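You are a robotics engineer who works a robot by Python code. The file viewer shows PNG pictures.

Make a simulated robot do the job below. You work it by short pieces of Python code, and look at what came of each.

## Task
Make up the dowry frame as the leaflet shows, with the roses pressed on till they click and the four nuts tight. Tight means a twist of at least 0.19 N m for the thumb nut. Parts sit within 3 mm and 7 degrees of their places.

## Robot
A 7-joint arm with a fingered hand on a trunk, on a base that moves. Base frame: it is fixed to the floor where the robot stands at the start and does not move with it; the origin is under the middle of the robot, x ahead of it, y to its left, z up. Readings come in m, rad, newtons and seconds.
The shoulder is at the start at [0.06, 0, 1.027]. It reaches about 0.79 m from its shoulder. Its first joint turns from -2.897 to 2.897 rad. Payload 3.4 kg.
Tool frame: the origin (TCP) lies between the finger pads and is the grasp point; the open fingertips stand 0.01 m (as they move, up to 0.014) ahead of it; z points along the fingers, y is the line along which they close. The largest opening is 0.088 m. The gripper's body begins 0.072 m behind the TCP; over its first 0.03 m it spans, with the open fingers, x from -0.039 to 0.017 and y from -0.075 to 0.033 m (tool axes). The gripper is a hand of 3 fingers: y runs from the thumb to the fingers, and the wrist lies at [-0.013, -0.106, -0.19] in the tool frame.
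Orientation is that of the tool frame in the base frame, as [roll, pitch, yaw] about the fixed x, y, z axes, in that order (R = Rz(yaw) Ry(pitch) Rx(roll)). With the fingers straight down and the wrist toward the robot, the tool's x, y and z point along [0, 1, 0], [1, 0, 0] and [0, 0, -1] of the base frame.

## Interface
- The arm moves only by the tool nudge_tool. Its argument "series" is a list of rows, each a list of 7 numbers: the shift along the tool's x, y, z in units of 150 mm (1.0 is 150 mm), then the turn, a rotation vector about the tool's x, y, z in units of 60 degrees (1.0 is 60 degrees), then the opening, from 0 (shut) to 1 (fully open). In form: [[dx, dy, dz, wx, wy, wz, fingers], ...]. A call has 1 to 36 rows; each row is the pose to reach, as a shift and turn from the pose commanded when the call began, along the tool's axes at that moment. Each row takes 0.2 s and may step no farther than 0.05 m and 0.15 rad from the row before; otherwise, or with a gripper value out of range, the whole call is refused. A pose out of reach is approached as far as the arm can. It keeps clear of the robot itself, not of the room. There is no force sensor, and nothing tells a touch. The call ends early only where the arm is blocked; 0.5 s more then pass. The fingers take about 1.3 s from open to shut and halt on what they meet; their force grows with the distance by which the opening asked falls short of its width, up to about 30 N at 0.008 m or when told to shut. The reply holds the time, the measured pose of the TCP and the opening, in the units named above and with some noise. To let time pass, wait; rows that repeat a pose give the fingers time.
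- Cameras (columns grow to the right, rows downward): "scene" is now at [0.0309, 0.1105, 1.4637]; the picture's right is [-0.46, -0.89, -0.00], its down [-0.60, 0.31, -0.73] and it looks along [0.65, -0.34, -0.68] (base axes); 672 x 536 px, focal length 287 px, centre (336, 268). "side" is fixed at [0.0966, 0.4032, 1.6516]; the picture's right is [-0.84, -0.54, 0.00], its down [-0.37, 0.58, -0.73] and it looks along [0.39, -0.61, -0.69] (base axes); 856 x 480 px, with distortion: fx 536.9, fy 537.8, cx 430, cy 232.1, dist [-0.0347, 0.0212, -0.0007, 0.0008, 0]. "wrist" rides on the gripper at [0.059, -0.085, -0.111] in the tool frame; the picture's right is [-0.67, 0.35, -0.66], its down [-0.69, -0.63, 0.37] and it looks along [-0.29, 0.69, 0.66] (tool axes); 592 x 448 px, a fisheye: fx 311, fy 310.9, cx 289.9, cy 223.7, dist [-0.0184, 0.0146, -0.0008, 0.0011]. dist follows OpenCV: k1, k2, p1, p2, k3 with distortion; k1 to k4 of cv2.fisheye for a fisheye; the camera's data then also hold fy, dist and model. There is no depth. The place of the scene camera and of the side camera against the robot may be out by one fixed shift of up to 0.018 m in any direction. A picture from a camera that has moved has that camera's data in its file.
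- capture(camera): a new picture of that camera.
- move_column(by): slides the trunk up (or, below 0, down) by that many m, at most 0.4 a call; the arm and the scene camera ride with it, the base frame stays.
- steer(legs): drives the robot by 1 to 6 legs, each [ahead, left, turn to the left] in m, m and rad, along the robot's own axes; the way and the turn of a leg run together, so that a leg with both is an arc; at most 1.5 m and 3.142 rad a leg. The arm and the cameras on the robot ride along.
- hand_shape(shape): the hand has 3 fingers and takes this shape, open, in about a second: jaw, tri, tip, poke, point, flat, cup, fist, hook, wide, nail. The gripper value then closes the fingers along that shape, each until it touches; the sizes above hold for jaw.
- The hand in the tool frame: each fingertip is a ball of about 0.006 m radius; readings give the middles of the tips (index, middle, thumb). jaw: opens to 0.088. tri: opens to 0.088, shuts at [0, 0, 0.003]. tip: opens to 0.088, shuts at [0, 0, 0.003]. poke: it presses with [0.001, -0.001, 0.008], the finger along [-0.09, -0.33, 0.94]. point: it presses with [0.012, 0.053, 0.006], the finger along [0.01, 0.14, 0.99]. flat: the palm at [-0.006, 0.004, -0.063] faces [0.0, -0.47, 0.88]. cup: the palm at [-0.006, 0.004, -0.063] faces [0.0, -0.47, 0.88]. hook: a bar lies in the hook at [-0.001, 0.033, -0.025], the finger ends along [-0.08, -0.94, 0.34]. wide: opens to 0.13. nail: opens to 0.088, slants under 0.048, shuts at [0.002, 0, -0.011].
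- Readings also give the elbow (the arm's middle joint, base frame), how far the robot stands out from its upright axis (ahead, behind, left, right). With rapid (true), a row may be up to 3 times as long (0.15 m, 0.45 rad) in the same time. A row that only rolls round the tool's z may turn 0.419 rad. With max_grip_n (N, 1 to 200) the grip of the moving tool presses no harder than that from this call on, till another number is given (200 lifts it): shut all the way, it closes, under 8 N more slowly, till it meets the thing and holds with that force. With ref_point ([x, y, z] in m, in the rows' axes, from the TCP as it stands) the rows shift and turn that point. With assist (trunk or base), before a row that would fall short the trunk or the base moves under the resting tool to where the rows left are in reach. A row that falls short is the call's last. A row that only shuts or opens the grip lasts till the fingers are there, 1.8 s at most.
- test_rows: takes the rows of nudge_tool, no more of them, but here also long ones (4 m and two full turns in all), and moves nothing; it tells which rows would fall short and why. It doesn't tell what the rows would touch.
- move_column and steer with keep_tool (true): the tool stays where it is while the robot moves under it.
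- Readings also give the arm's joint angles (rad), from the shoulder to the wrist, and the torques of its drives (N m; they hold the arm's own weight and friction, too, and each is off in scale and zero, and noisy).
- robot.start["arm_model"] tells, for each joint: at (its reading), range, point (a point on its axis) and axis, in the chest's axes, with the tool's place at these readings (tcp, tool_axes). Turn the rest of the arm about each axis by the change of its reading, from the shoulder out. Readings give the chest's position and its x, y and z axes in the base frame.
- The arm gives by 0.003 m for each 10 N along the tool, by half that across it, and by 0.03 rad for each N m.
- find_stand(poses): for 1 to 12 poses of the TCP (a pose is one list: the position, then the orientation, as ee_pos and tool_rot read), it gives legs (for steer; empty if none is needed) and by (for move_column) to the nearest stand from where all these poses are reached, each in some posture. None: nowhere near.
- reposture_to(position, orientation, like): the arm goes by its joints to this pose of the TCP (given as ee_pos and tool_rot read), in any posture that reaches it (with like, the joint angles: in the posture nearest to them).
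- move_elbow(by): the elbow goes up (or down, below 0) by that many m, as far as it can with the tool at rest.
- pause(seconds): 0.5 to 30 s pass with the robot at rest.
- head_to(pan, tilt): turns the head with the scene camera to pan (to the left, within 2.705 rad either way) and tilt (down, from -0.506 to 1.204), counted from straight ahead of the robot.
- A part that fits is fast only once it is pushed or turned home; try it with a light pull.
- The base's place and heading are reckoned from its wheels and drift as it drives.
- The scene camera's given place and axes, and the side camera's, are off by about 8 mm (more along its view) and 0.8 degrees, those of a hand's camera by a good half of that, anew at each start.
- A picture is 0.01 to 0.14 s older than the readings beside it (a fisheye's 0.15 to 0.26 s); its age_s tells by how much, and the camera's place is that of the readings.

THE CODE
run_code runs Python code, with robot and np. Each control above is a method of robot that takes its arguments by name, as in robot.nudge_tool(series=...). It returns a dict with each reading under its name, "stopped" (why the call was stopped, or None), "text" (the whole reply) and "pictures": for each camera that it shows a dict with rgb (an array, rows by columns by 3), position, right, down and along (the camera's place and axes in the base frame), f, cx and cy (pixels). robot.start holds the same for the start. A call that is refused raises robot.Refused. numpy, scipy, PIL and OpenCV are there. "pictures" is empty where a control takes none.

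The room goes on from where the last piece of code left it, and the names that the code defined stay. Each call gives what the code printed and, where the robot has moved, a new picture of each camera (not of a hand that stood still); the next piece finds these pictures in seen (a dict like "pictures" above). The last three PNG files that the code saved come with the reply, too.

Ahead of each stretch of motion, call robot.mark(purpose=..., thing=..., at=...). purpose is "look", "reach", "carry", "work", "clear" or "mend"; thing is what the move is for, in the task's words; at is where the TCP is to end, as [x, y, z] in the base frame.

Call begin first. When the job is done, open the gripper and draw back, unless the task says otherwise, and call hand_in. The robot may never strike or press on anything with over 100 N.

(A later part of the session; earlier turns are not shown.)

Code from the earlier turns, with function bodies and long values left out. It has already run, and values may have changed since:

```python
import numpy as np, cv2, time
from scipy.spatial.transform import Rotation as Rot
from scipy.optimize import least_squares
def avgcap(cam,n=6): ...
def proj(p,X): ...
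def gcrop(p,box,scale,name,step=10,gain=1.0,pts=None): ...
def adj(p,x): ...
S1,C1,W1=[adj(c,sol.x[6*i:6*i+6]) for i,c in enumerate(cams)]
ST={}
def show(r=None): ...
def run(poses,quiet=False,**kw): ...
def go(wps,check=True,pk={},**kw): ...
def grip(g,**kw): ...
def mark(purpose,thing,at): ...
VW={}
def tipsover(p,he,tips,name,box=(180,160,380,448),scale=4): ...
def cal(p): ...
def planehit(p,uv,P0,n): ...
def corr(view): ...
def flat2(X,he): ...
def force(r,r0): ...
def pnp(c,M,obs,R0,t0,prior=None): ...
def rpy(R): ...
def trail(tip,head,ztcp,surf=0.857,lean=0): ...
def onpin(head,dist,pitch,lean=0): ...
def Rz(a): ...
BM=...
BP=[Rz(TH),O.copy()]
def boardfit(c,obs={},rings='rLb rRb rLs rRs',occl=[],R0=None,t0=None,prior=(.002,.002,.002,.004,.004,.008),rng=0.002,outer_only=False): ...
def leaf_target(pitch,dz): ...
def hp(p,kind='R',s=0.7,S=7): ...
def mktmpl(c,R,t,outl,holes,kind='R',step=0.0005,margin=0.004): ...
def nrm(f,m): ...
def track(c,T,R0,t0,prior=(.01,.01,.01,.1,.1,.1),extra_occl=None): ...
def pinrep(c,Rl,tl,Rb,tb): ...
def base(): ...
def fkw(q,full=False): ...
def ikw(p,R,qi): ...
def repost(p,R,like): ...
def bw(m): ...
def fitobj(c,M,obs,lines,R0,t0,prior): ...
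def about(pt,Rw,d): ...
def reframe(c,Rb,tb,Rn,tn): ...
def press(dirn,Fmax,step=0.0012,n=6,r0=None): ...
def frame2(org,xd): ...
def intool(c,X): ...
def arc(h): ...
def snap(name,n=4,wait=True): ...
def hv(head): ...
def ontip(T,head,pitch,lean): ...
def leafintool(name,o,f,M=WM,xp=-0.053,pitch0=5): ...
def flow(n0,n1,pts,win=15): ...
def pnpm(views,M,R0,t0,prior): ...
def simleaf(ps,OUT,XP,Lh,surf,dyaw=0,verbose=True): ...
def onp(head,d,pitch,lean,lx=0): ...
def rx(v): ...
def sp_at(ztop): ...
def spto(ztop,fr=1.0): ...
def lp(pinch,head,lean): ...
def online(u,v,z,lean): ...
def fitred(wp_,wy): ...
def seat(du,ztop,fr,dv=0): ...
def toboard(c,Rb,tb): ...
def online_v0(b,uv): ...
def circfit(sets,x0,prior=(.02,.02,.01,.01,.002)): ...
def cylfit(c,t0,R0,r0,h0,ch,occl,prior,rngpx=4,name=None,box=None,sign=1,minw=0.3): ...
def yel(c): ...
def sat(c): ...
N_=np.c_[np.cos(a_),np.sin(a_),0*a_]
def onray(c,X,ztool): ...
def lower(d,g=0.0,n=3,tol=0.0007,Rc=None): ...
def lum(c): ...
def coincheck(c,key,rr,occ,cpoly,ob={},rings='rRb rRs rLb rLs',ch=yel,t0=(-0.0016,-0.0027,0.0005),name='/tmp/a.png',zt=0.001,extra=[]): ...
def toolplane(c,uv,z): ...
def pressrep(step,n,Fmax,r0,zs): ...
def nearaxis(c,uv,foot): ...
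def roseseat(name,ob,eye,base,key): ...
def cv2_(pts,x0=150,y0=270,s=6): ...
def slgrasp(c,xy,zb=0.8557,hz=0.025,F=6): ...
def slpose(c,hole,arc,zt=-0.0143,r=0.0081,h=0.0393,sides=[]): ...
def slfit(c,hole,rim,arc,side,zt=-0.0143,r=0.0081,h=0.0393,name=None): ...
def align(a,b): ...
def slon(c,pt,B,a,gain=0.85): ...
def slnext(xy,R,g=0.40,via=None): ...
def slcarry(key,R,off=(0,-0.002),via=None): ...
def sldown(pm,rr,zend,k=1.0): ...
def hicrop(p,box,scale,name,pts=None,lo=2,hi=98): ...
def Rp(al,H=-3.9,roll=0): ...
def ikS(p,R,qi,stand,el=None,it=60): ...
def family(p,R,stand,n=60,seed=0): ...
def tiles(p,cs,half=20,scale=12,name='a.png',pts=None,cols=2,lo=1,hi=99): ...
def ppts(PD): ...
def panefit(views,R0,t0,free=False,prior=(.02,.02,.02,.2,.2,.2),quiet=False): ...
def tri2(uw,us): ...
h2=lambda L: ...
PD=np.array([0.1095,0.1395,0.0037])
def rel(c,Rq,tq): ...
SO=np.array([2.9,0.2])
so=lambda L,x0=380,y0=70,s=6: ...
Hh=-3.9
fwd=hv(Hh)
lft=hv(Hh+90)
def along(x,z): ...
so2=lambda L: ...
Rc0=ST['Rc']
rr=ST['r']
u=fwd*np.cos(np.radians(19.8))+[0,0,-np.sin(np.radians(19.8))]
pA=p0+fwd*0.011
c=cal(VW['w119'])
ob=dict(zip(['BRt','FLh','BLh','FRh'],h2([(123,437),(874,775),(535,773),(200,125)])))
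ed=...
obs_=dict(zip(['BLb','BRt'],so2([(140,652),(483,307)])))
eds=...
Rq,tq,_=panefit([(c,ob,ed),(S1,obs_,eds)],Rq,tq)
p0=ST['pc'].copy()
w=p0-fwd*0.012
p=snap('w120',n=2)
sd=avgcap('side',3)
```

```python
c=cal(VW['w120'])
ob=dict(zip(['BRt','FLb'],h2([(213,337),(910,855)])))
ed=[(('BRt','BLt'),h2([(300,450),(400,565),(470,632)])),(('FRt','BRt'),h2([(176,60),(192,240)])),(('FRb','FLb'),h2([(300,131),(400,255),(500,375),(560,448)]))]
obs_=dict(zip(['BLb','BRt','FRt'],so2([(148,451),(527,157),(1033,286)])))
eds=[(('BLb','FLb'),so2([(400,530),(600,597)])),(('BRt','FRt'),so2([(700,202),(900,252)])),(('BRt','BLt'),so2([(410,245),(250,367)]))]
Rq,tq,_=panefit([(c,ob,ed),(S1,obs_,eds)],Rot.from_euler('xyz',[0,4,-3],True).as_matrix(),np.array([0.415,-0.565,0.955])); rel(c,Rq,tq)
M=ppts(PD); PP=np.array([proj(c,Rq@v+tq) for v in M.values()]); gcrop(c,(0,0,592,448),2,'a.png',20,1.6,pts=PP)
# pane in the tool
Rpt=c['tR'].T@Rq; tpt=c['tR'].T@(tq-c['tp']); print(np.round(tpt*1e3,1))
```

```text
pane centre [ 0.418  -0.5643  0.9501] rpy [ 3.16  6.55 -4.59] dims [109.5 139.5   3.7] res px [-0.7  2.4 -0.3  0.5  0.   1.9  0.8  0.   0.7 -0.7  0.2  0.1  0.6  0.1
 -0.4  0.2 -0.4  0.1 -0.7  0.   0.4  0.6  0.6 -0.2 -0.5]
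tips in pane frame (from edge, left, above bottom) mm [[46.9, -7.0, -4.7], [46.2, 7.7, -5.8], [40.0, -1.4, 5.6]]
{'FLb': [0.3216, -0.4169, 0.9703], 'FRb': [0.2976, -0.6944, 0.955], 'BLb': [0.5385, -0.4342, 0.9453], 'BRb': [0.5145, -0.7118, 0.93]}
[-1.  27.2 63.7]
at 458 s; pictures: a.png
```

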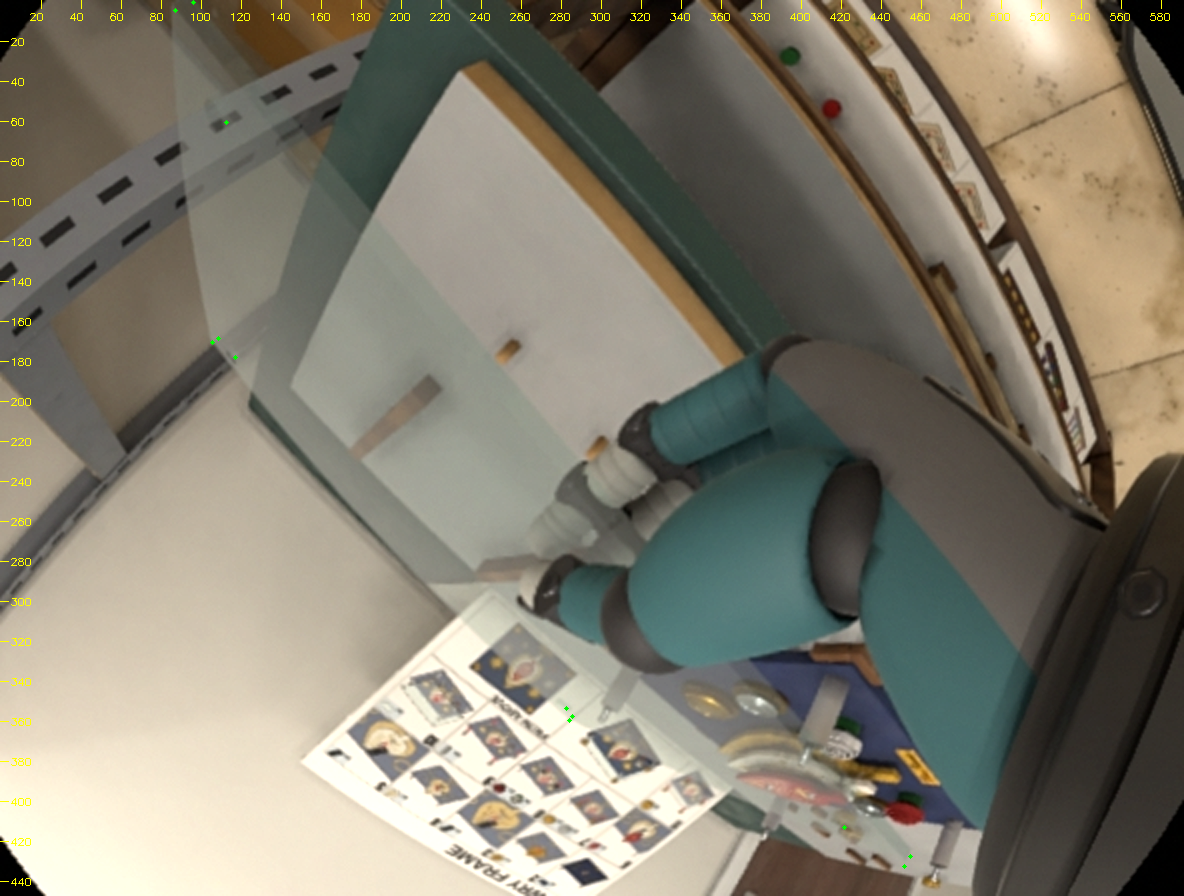

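```python
def toolfor(center,roll,slope,yaw):
    Rpn=Rot.from_euler('xyz',[roll,slope,yaw],True).as_matrix(); Rt=Rpn@Rpt.T; return np.array(center)-Rt@tpt,Rt
dp=ST['pc']-c['tp']; dRc=ST['Rc']@c['tR'].T
pt_,Rt_=toolfor([0.5364,-0.2365,0.9335],0,4,-3.86); print(pt_,rpy(Rt_) if callable(rpy) else '')
pm1,Rm1=toolfor([0.445,-0.52,0.972],0,4,-3.86); pm2,_=toolfor([0.515,-0.34,0.975],0,4,-3.86); pm3,_=toolfor([0.5364,-0.2365,0.965],0,4,-3.86)
Rt_=dRc@Rt_
mark('carry','clear pane',pt_)
go([(pm1+dp,Rt_,0.0),(pm2+dp,Rt_,0.0),(pm3+dp,Rt_,0.0),(pt_+dp,Rt_,0.0,0.012)],pk=dict(v=0.028,w=0.07,acc=0.007,blend=0.04))
p=snap('w121',n=3); gcrop(p,(0,0,592,448),2,'a.png',20,1.6)
sd=avgcap('side',4); VW['sd121']=sd; gcrop(sd,(310,150,530,330),5,'b.png',10,1.8); show()
sc=avgcap('scene',4); VW['sc121']=sc; gcrop(sc,(255,205,400,315),8,'c.png',10,1.5)
```

```text
[ 0.46769516 -0.23320782  0.94133064] [-73.34  -4.15 -93.09]
t 461.8 stop None p [0.4686, -0.2332, 0.9406] err mm [ 1.3  2.3 -1.8] deg [-0.12  0.03 -0.06] gap 0.0057 tips [[0.0051, 0.0099, 0.0032], [-0.0088, 0.0107, 0.003], [-0.0011, -0.0017, 0.0014]]
   q [1.143, 1.74, 1.487, 2.306, 0.222, -1.215, 1.293] tau [0.02, -7.37, 8.11, 1.25, -1.39, 0.33, -0.1] base [-0.0938, -0.2313, -0.08] chest z 1.0243
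t 462.3 stop None p [0.4686, -0.2332, 0.9407] err mm [ 1.3  2.3 -1.7] deg [-0.06  0.14 -0.13] gap 0.0056 tips [[0.0051, 0.0099, 0.0032], [-0.0088, 0.0107, 0.003], [-0.0011, -0.0017, 0.0014]]
   q [1.143, 1.74, 1.489, 2.306, 0.225, -1.215, 1.292] tau [-0.15, -7.55, 8.14, 1.46, -1.47, 0.27, -0.08] base [-0.0938, -0.2313, -0.08] chest z 1.0242
at 462 s; pictures: scene, wrist, side, a.png, b.png, c.png
```

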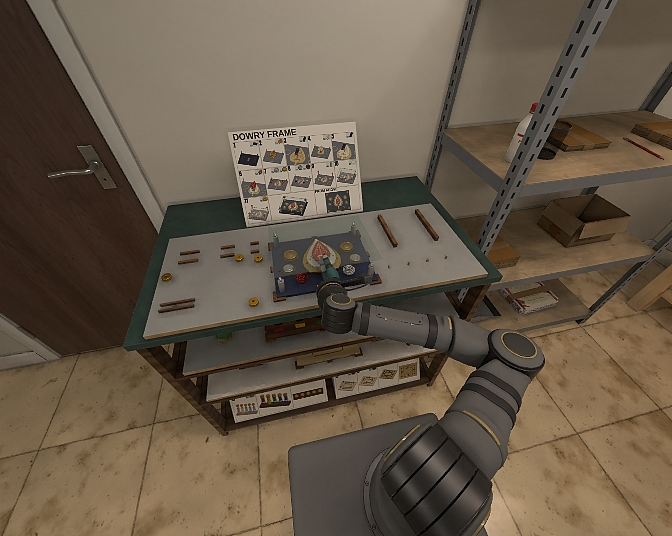

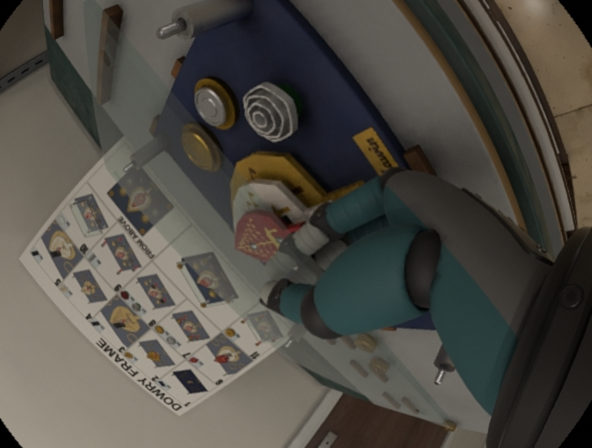

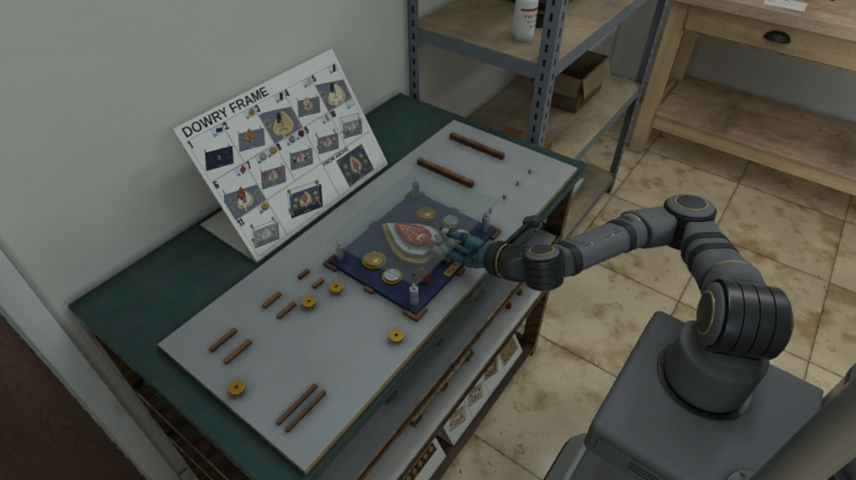

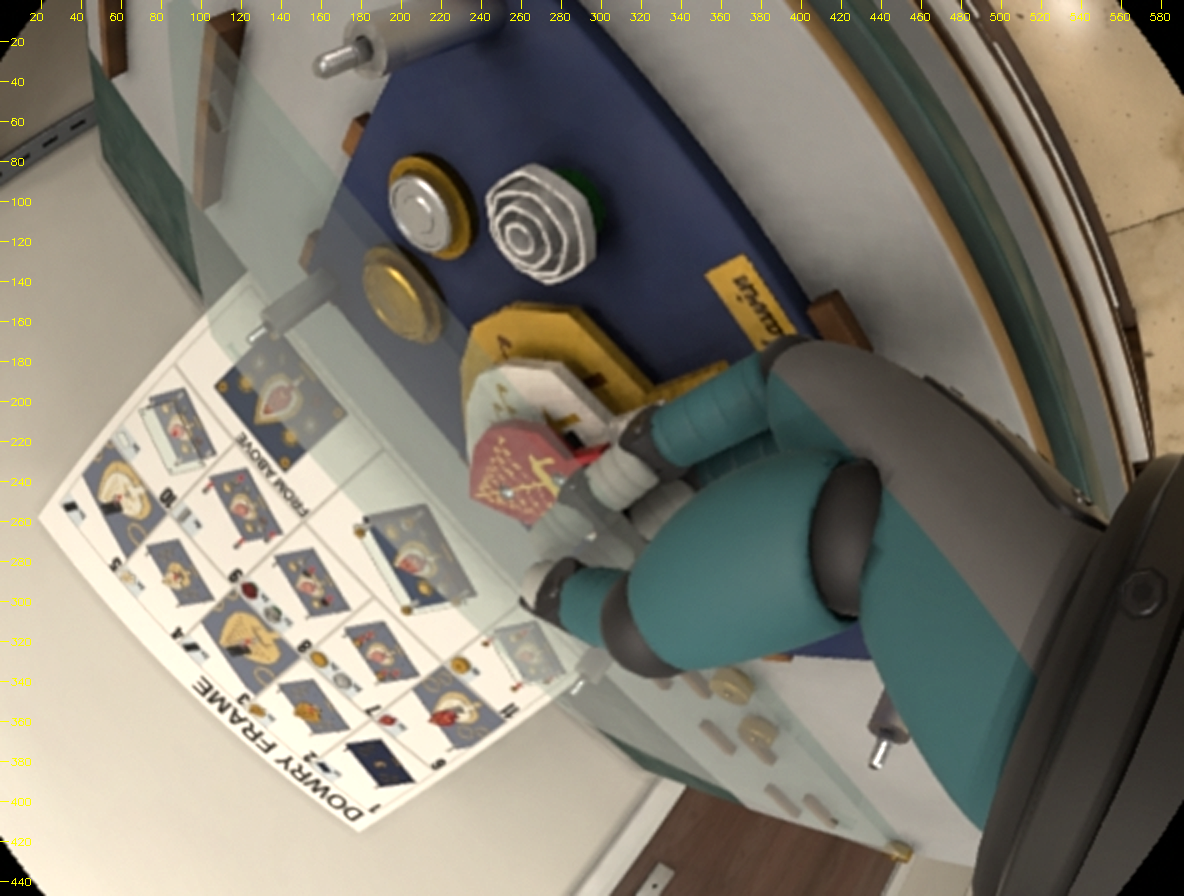

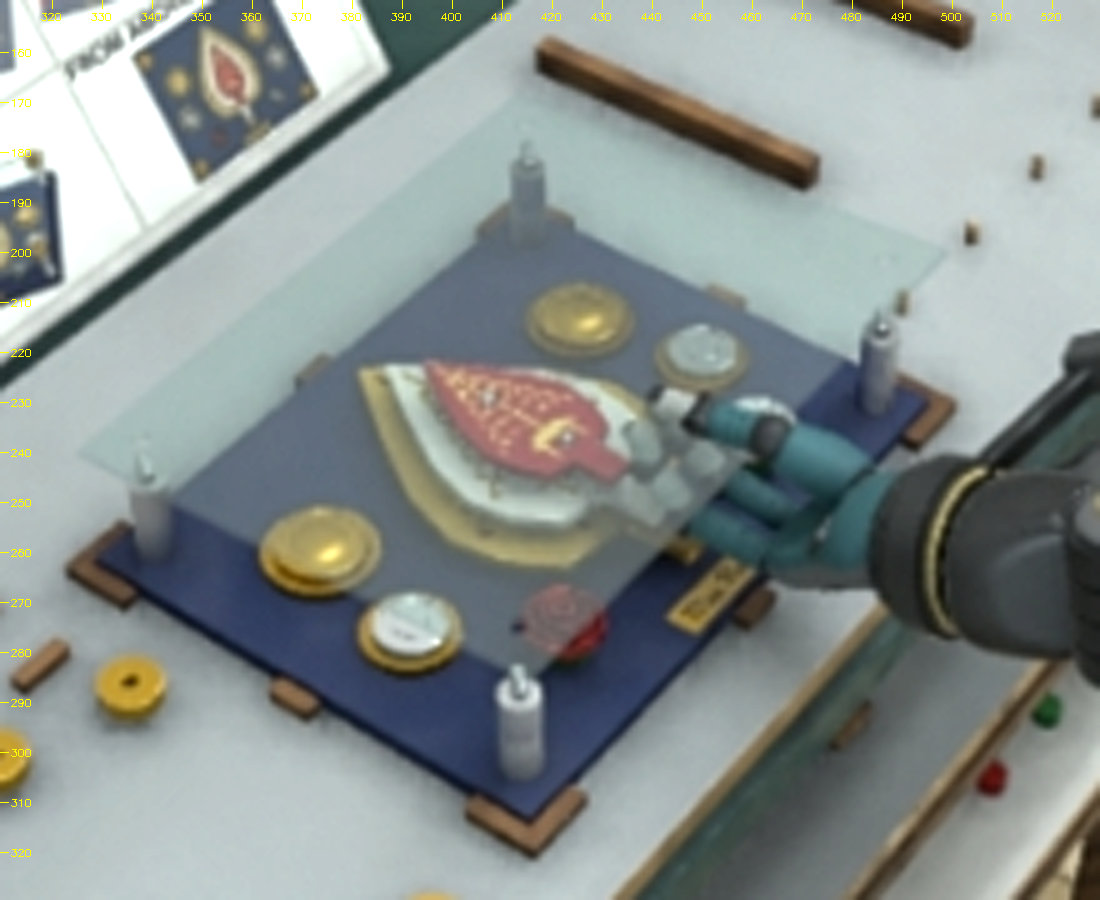

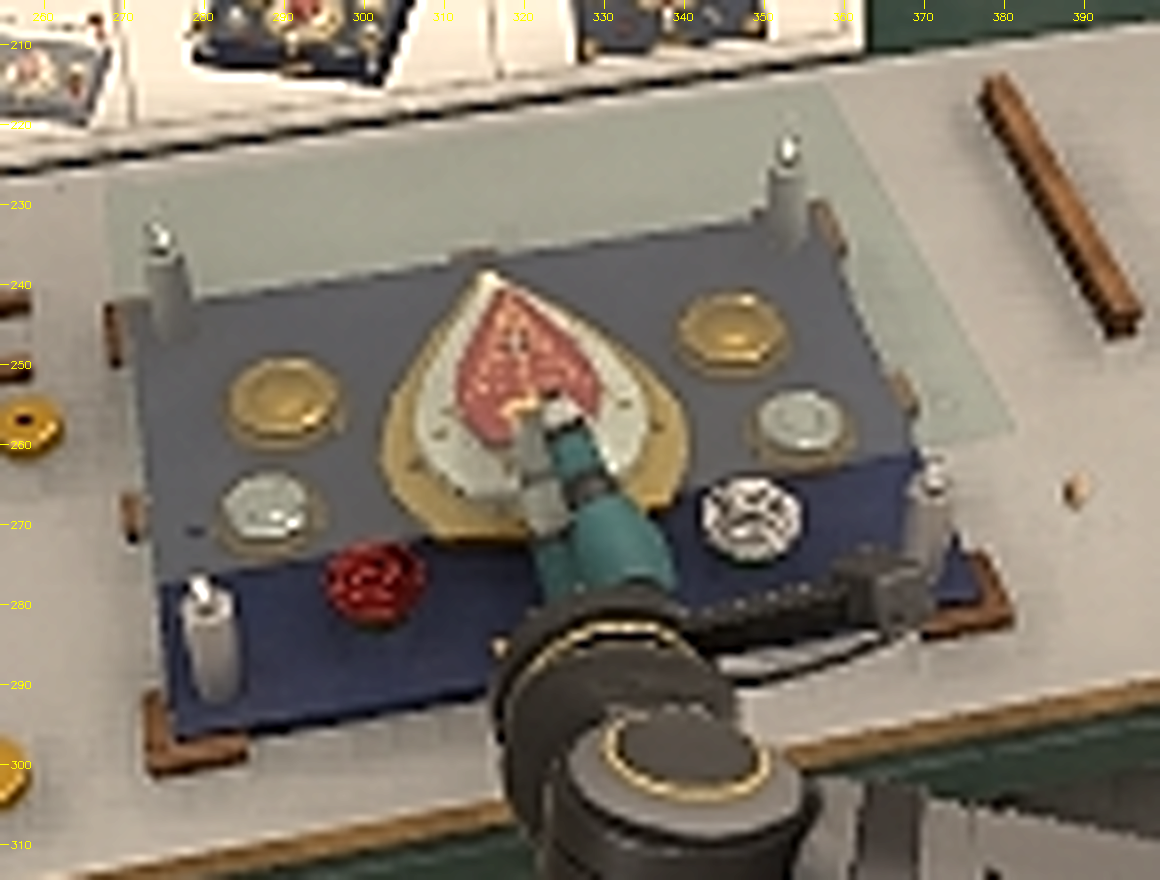

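```python
PK=['FLt','FRt','BLt','BRt']
bg=dict(S1); bg['rgb']=(np.mean([VW[k]['rgb'].astype(float) for k in ('sd109','sd110','sd113','sd114','sd116','sd117','sd118','sd119','sd120')],0)).astype(np.uint8)
def postpts(cam,off=(0,0),Rb=None,tb=None):
    Rb=BP[0] if Rb is None else Rb; tb=BP[1] if tb is None else tb; P=[]
    for k in PK:
        T=Rb@BM[k]+tb; P.append(T); S=T-[0,0,0.0115]; P+=list(S+N_[::4]*0.008); B=T-[0,0,0.0508]; P+=list(B+N_[::4]*0.008)
    return proj(cam,np.array(P))+off
U=proj(S1,np.array([bw(BM[k]) for k in PK]))+SO
tiles(bg,U+[0,9],half=16,scale=18,name='a.png',pts=postpts(S1,SO))
sc=VW['sc121']; U=proj(sc,np.array([bw(BM[k]) for k in PK])); print(U)
tiles(sc,U+[0,4],half=16,scale=18,name='b.png',pts=postpts(sc))
```

```text
[[285.45549621 279.18272965]
 [377.91811788 264.86464994]
 [279.95608247 234.2875477 ]
 [359.67111299 223.78060592]]
at 462 s; pictures: a.png, b.png
```

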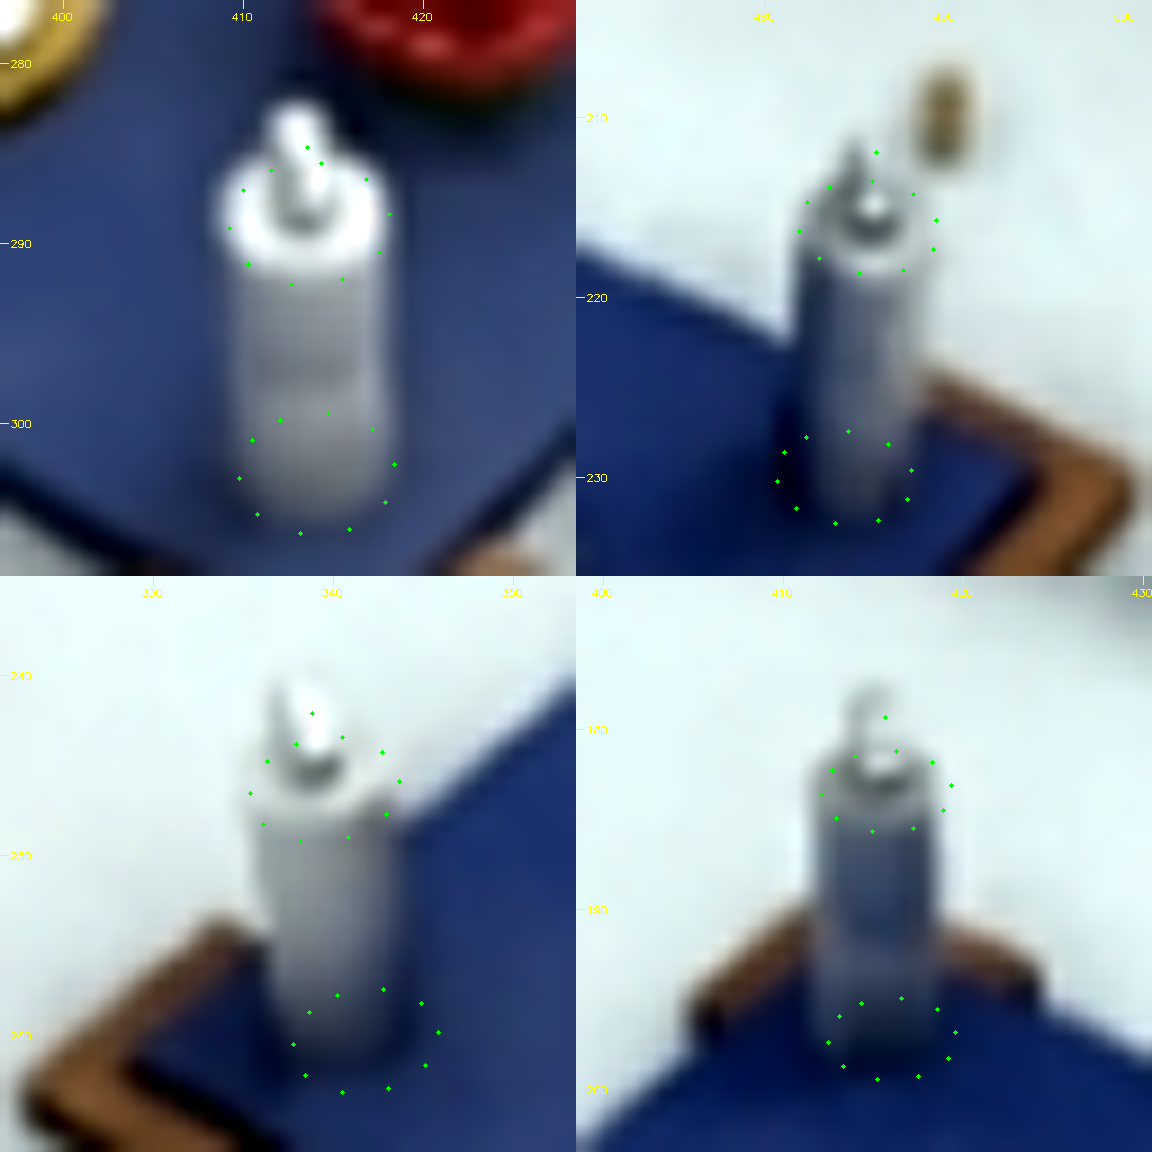

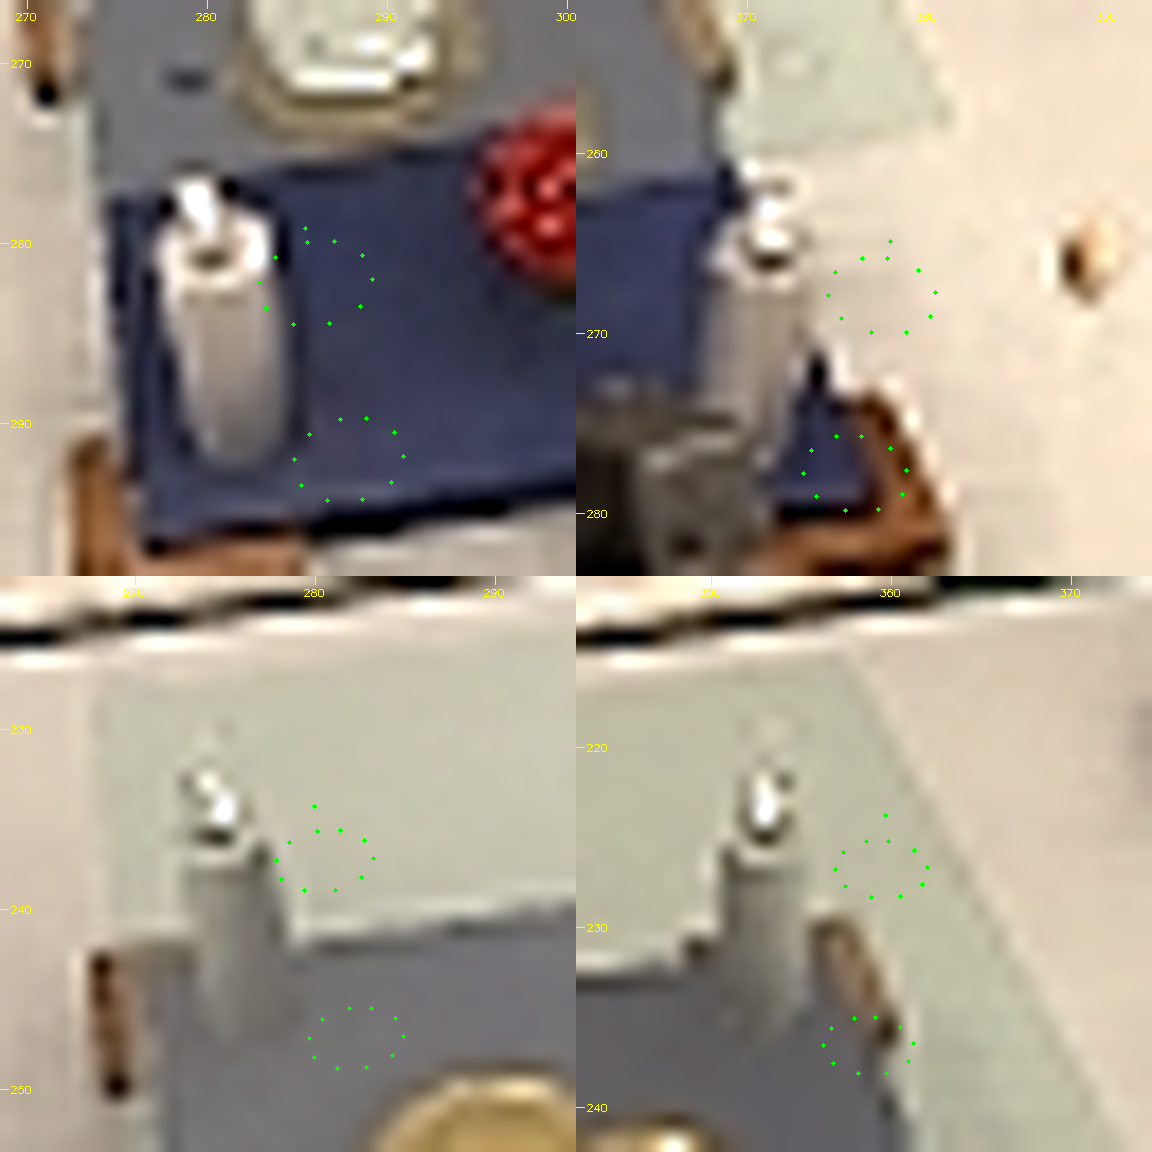

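```python
c=cal(VW['w121']); Rq=c['tR']@Rpt; tq=c['tp']+c['tR']@tpt
M=ppts(PD); PP=np.array([proj(c,Rq@v+tq) for v in M.values()]); PP=np.vstack([PP,proj(c,np.array([bw(BM[k]) for k in PK]))])
tiles(c,[(98,30),(165,32),(118,170),(286,348),(438,378),(436,416)],half=26,scale=8,name='a.png',cols=3)
print({k:np.round(proj(c,Rq@v+tq),1).tolist() for k,v in M.items()}); print(np.round(PP[-4:],1))
```

```text
{'FLt': [451.7, 432.7], 'FLb': [454.4, 427.7], 'FLh': [421.4, 413.1], 'FRt': [87.0, 4.6], 'FRb': [95.9, 0.5], 'FRh': [112.6, 60.5], 'BLt': [283.8, 359.7], 'BLb': [285.7, 357.3], 'BLh': [282.7, 353.7], 'BRt': [105.6, 170.7], 'BRb': [108.4, 168.3], 'BRh': [116.9, 178.0]}
[[438.9 381.4]
 [162.9  35.5]
 [289.2 346.3]
 [126.5 170.6]]
at 462 s; pictures: a.png
```

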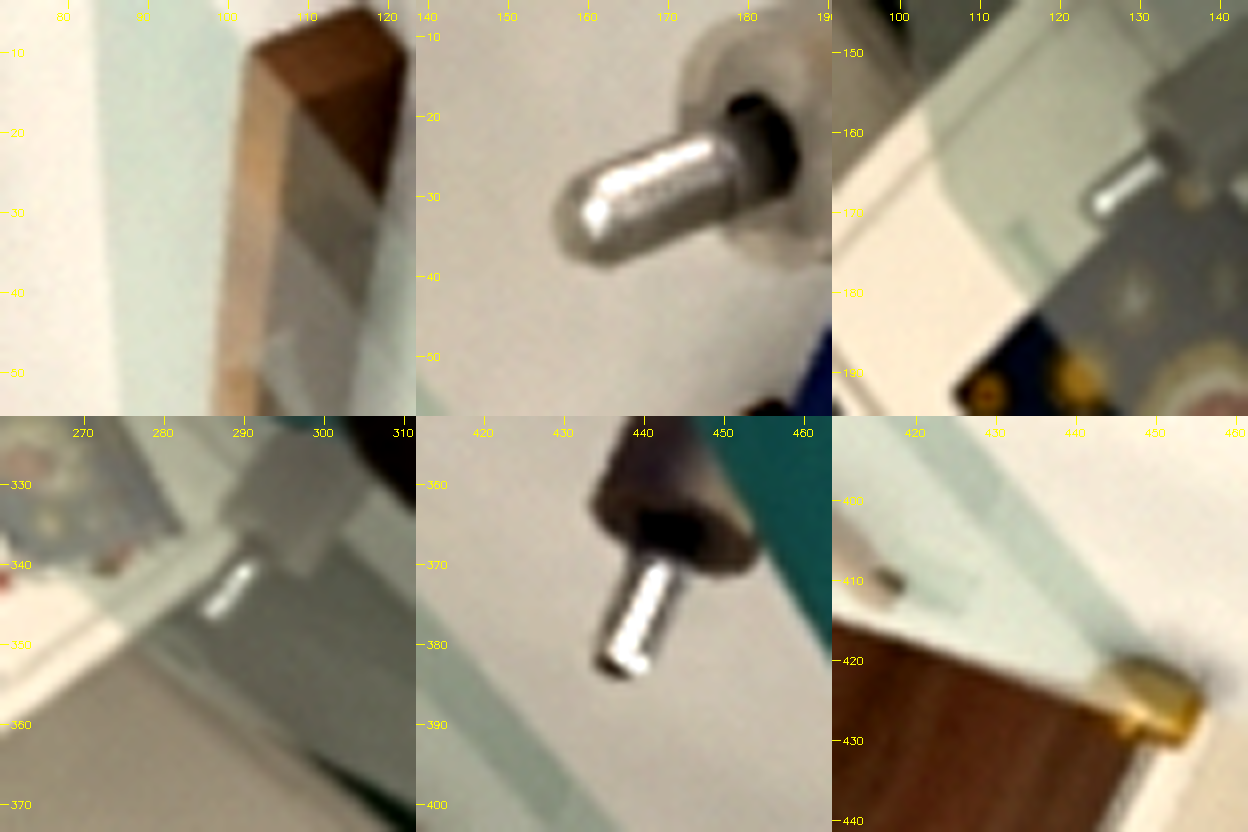

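```python
def regcam(cam,X,U,pt=0.01,pr=0.03,sig=0.4):
    def mk(x):
        q=dict(cam); dR=Rot.from_rotvec(x[3:]).as_matrix(); q['position']=np.array(cam['position'])+x[:3]
        for k in ('right','down','along'): q[k]=dR@np.array(cam[k])
        return q
    s=least_squares(lambda x:np.r_[((proj(mk(x),X)-U)/sig).ravel(),x[:3]/pt,x[3:]/pr],np.zeros(6),loss='soft_l1',x_scale=1e-3)
    print('reg',np.round(s.x*1e3,1),'res',np.round(s.fun[:-6]*sig,1)); return mk(s.x)
PT=np.array([bw(BM[k]) for k in PK]); PS=PT-[0,0,0.0115]
SD=regcam(S1,np.vstack([PT,PS]),np.array([(413.0,283.6),(485.9,212.0),(338.2,241.3),(415.0,178.7),(413.3,288.0),(485.8,215.3),(338.8,244.7),(415.2,182.5)]),pt=0.004)
SC=regcam(sc,np.vstack([PT,PS]),np.array([(279.3,277.2),(371.6,262.2),(273.8,232.9),(353.3,222.0),(280.3,280.1),(371.0,265.1),(274.8,235.5),(352.8,224.6)]),pt=0.008)
cw=regcam(c,np.vstack([PT,PS[[0,1,3]]]),np.array([(437.0,380.7),(159.7,33.0),(285.8,346.0),(124.5,169.5),(443.5,365.5),(182,23.5),(133,162.5)]),pt=0.003,pr=0.008,sig=0.6)
from scipy.ndimage import map_coordinates,gaussian_filter1d
def autoedges(cam,rgb,R,t,rng=2.5,bgr=None,skip={},n=24):
    M={k:R@v+t for k,v in ppts(PD).items()}; cen=proj(cam,t); out=[]; im=rgb.astype(float); allp=[]
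    if bgr is not None: b=bgr.astype(float); g=np.median(im[150:330,230:300]/np.maximum(b[150:330,230:300],1),axis=(0,1)); im=im-b*g
    for side,(k1,k2) in dict(F=('FL','FR'),B=('BL','BR'),L=('FL','BL'),R=('FR','BR')).items():
        lv=max('tb',key=lambda l:np.linalg.norm(proj(cam,(M[k1+l]+M[k2+l])/2)-cen)); a,b_=M[k1+lv],M[k2+lv]; U=[]
        for f in np.linspace(0.04,0.96,n):
            if any(lo<f<hi for lo,hi in skip.get(side,[])): continue
            P=a+(b_-a)*f; u=proj(cam,P); T=proj(cam,P+(b_-a)*0.01)-u; T/=np.linalg.norm(T); N=np.array([T[1],-T[0]]); N*=np.sign(N@(u-cen))
            s=np.linspace(-rng-1,rng+1,57); G=u+N*s[:,None,None]+T*np.linspace(-1.5,1.5,4)[None,:,None]
            pr=np.stack([map_coordinates(im[...,ch],[G[...,1],G[...,0]],order=1).mean(1) for ch in range(3)],-1); d=gaussian_filter1d(pr,0.6/(s[1]-s[0]),axis=0,order=1,mode='nearest'); m=np.linalg.norm(d,axis=1); m[np.abs(s)>rng]=0
            i=m.argmax()
            if abs(s[i])<rng-0.15: U.append(u+N*s[i])
        out.append(((k1+lv,k2+lv),U)); allp+=U
    return out,np.array(allp)
def holeerr(R,t):
    M=ppts(PD)
    for k,P in zip(('FL','FR','BL','BR'),PT): h=R@(M[k+'h']*[1,1,0])+t; print('  ',k,'hole - post mm',np.round((BP[0].T@(h-P))*1e3,1))
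def jfit(R,t,wv,sdv,scv,it=2,prior=(.02,.02,.02,.2,.2,.2),skipsd={'F':[(0.35,0.75)]},skipsc={'F':[(0.3,0.7)]}):
    for i in range(it):
        vs=list(wv)
        if sdv is not None: e1,p1=autoedges(SD,sdv['rgb'],R,t,3 if i==0 else 1.8,bg['rgb'],skipsd); vs.append((SD,{},e1))
        if scv is not None: e2,p2=autoedges(SC,scv['rgb'],R,t,2.5 if i==0 else 1.5,None,skipsc); vs.append((SC,{},e2))
        R,t,_=panefit(vs,R,t,quiet=True,prior=prior)
    print('pane',np.round(t,4),np.round(Rot.from_matrix(R).as_euler('xyz',True),2)); holeerr(R,t); return R,t
wv=[(cw,dict(BRt=(105.0,167.5),BRh=(116.3,175.2),FLh=(422,411.3)),[(('FRt','BRt'),[(83.3,10),(85,35),(86.3,52)]),(('FRb','FLb'),[(103,10),(119,29),(422,391),(440,410)]+h2([(400,254),(560,455)])),(('FLt','BLt'),[(412,415.5),(440,424)]),(('BRt','BLt'),[(115,181),(274.5,348)])])]
Rw,tw,_=panefit(wv,Rq,tq); holeerr(Rw,tw)
Ra,ta=jfit(Rw,tw,[],VW['sd121'],sc,it=3)
Rq,tq=jfit(Ra,ta,wv,VW['sd121'],sc)
M=ppts(PD); PW=np.array([Rq@v+tq for v in M.values()])
gcrop(VW['sd121'],(310,150,530,330),5,'b.png',10,1.8,pts=np.vstack([proj(SD,PW),autoedges(SD,VW['sd121']['rgb'],Rq,tq,1.8,bg['rgb'])[1]])); gcrop(sc,(255,205,400,315),8,'c.png',10,1.5,pts=np.vstack([proj(SC,PW),autoedges(SC,sc['rgb'],Rq,tq,1.5)[1]]))
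```

```text
reg [ 1.5  1.  -2.5 -0.6  0.   4.2] res [ 0.   0.2 -0.1 -0.7  0.1 -0.3  0.3 -0.2 -0.2  0.  -0.4  0.2  0.1  0.5
  0.1  0.1]
reg [ -7.5  -1.7   0.5  -4.7   3.8 -17.6] res [ 0.3 -0.1 -0.1 -0.   0.  -0.2 -0.  -0.2 -0.1  0.1  0.   0.1 -0.4  0.2
  0.3  0.1]
reg [ 0.5  1.7  0.5 -1.   6.8  2.8] res [-0.1 -0.1  0.7 -0.4  0.8  0.  -0.6 -0.1 -0.   0.3 -0.8  0.9  0.2 -0.3]
pane centre [ 0.5362 -0.2349  0.9311] rpy [-0.77  5.2  -4.32] dims [109.5 139.5   3.7] res px [-0.3  0.1 -0.2 -0.2 -0.4  0.   0.3  0.   0.1 -0.2 -0.5  1.4  0.4 -0.3
  3.2  0.5  2.4  0.3  0.1]
   FL hole - post mm [ 1.   1.3 20.9]
   FR hole - post mm [-0.7  1.3 24.1]
   BL hole - post mm [ 0.2 -0.2  4.4]
   BR hole - post mm [-1.5 -0.1  7.6]
pane [ 0.5352 -0.2353  0.9324] [-0.59  4.93 -3.85]
   FL hole - post mm [-1.   0.1 22.2]
   FR hole - post mm [-0.8  0.1 24.7]
   BL hole - post mm [-1.7  0.1  6.5]
   BR hole - post mm [-1.5  0.1  9. ]
pane [ 0.5362 -0.2361  0.9312] [-0.5   5.01 -3.75]
   FL hole - post mm [-0.1 -0.8 21.3]
   FR hole - post mm [ 0.5 -0.8 23.4]
   BL hole - post mm [-0.8 -0.4  5.4]
   BR hole - post mm [-0.2 -0.4  7.5]
at 462 s; pictures: b.png, c.png
```

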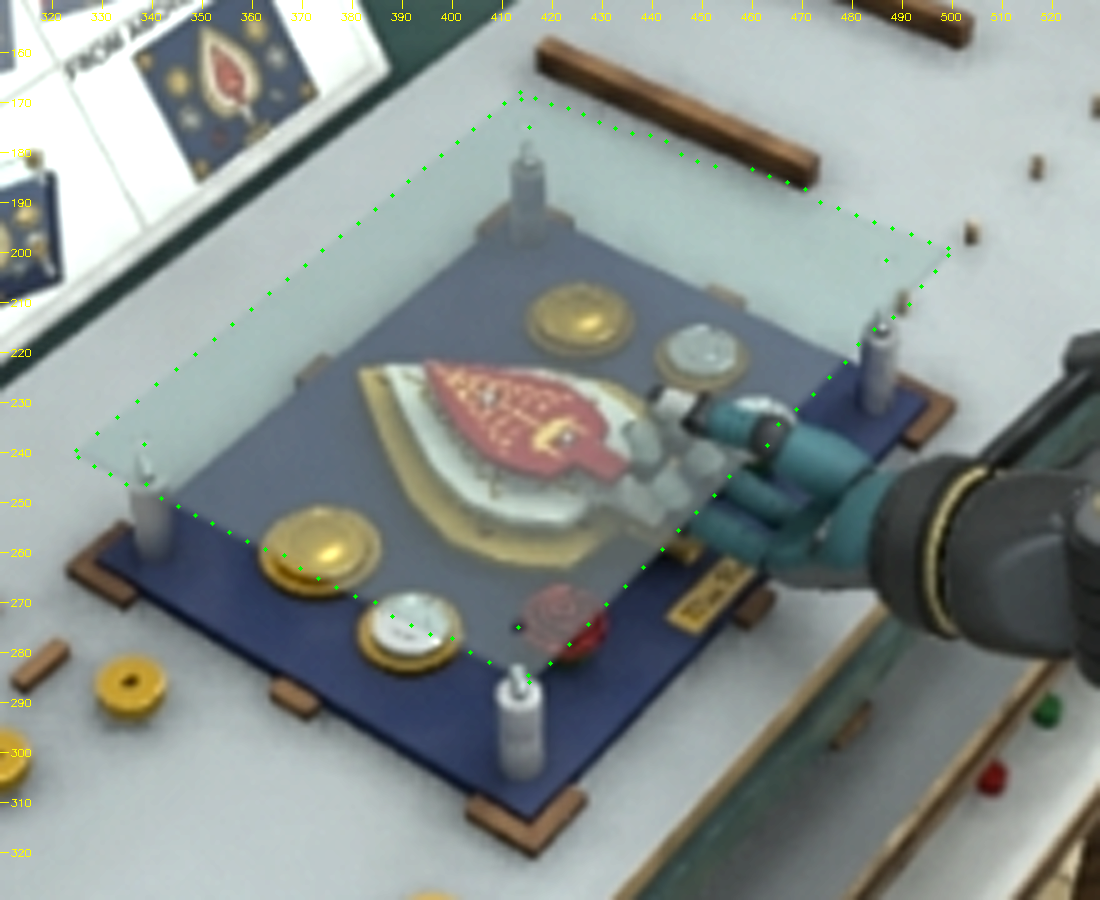

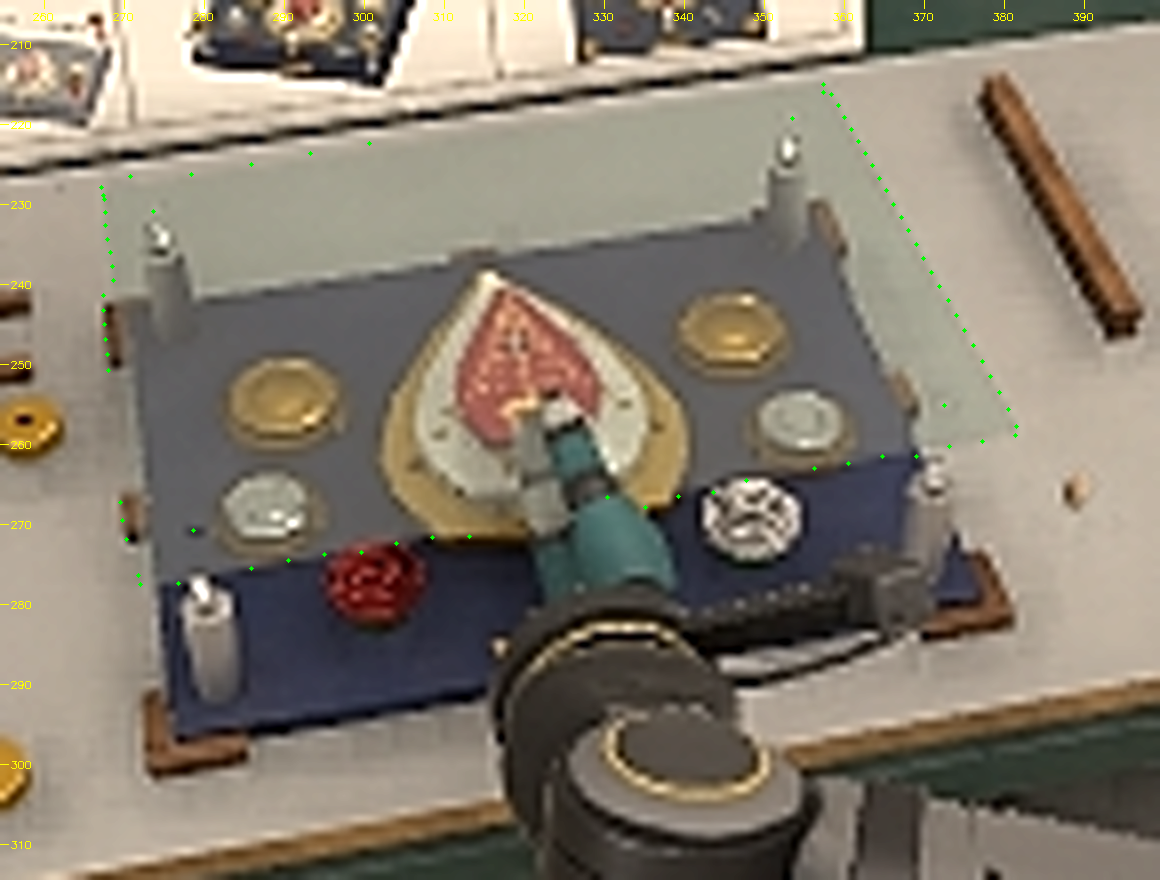

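```python
Rpt=c['tR'].T@Rq; tpt=c['tR'].T@(tq-c['tp']); pref=ST['p'].copy(); rr=ST['r']
p0=ST['pc'].copy(); Rc1=Rot.from_rotvec(fwd*np.radians(0.4)).as_matrix()@ST['Rc']
d=fwd*0.0007+lft*0.0002
mark('carry','clear pane',ST['p']+[0,0,-0.03])
run([(p0+d+[0,0,-z],Rc1,0.0) for z in (0.002,0.005,0.008,0.011,0.014)]); print(np.round((ST['p']-pref)*1e3,1),np.round(force(ST['r'],rr),1))
def look(n,ns=3):
    p=snap('w%d'%n,n=2); VW['sd%d'%n]=avgcap('side',ns); VW['sc%d'%n]=avgcap('scene',ns); c=cal(p)
    R,t=jfit(c['tR']@Rpt,c['tp']+c['tR']@tpt,[],VW['sd%d'%n],VW['sc%d'%n],it=4)
    U=proj(c,PT); tiles(c,U,half=26,scale=10,name='a.png'); gcrop(VW['sd%d'%n],(310,150,530,330),5,'b.png',10,1.8)
    return c,R,t
c,Rq,tq=look(122)
```

```text
t 463.7 stop None p [0.4692, -0.2343, 0.9275] err mm [ 1.2  1.  -0.9] deg [-0.13 -0.14 -0.11] gap 0.0056 tips [[0.0051, 0.0099, 0.0032], [-0.0088, 0.0107, 0.003], [-0.0011, -0.0017, 0.0014]]
   q [1.148, 1.761, 1.443, 2.297, 0.169, -1.197, 1.316] tau [-0.55, -7.02, 7.8, 1.34, -1.56, 0.17, -0.03] base [-0.0938, -0.2313, -0.08] chest z 1.0242
[  0.6  -1.1 -13.2] [ 0.2  0.4 -0.2]
pane [ 0.5381 -0.2381  0.9151] [-0.28  4.5  -3.53]
   FL hole - post mm [ 1.3 -3.   4.9]
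   FR hole - post mm [ 2.8 -3.   6. ]
   BL hole - post mm [ 0.8 -2.  -9.4]
   BR hole - post mm [ 2.3 -1.9 -8.3]
at 464 s; pictures: scene, wrist, side, a.png, b.png
```

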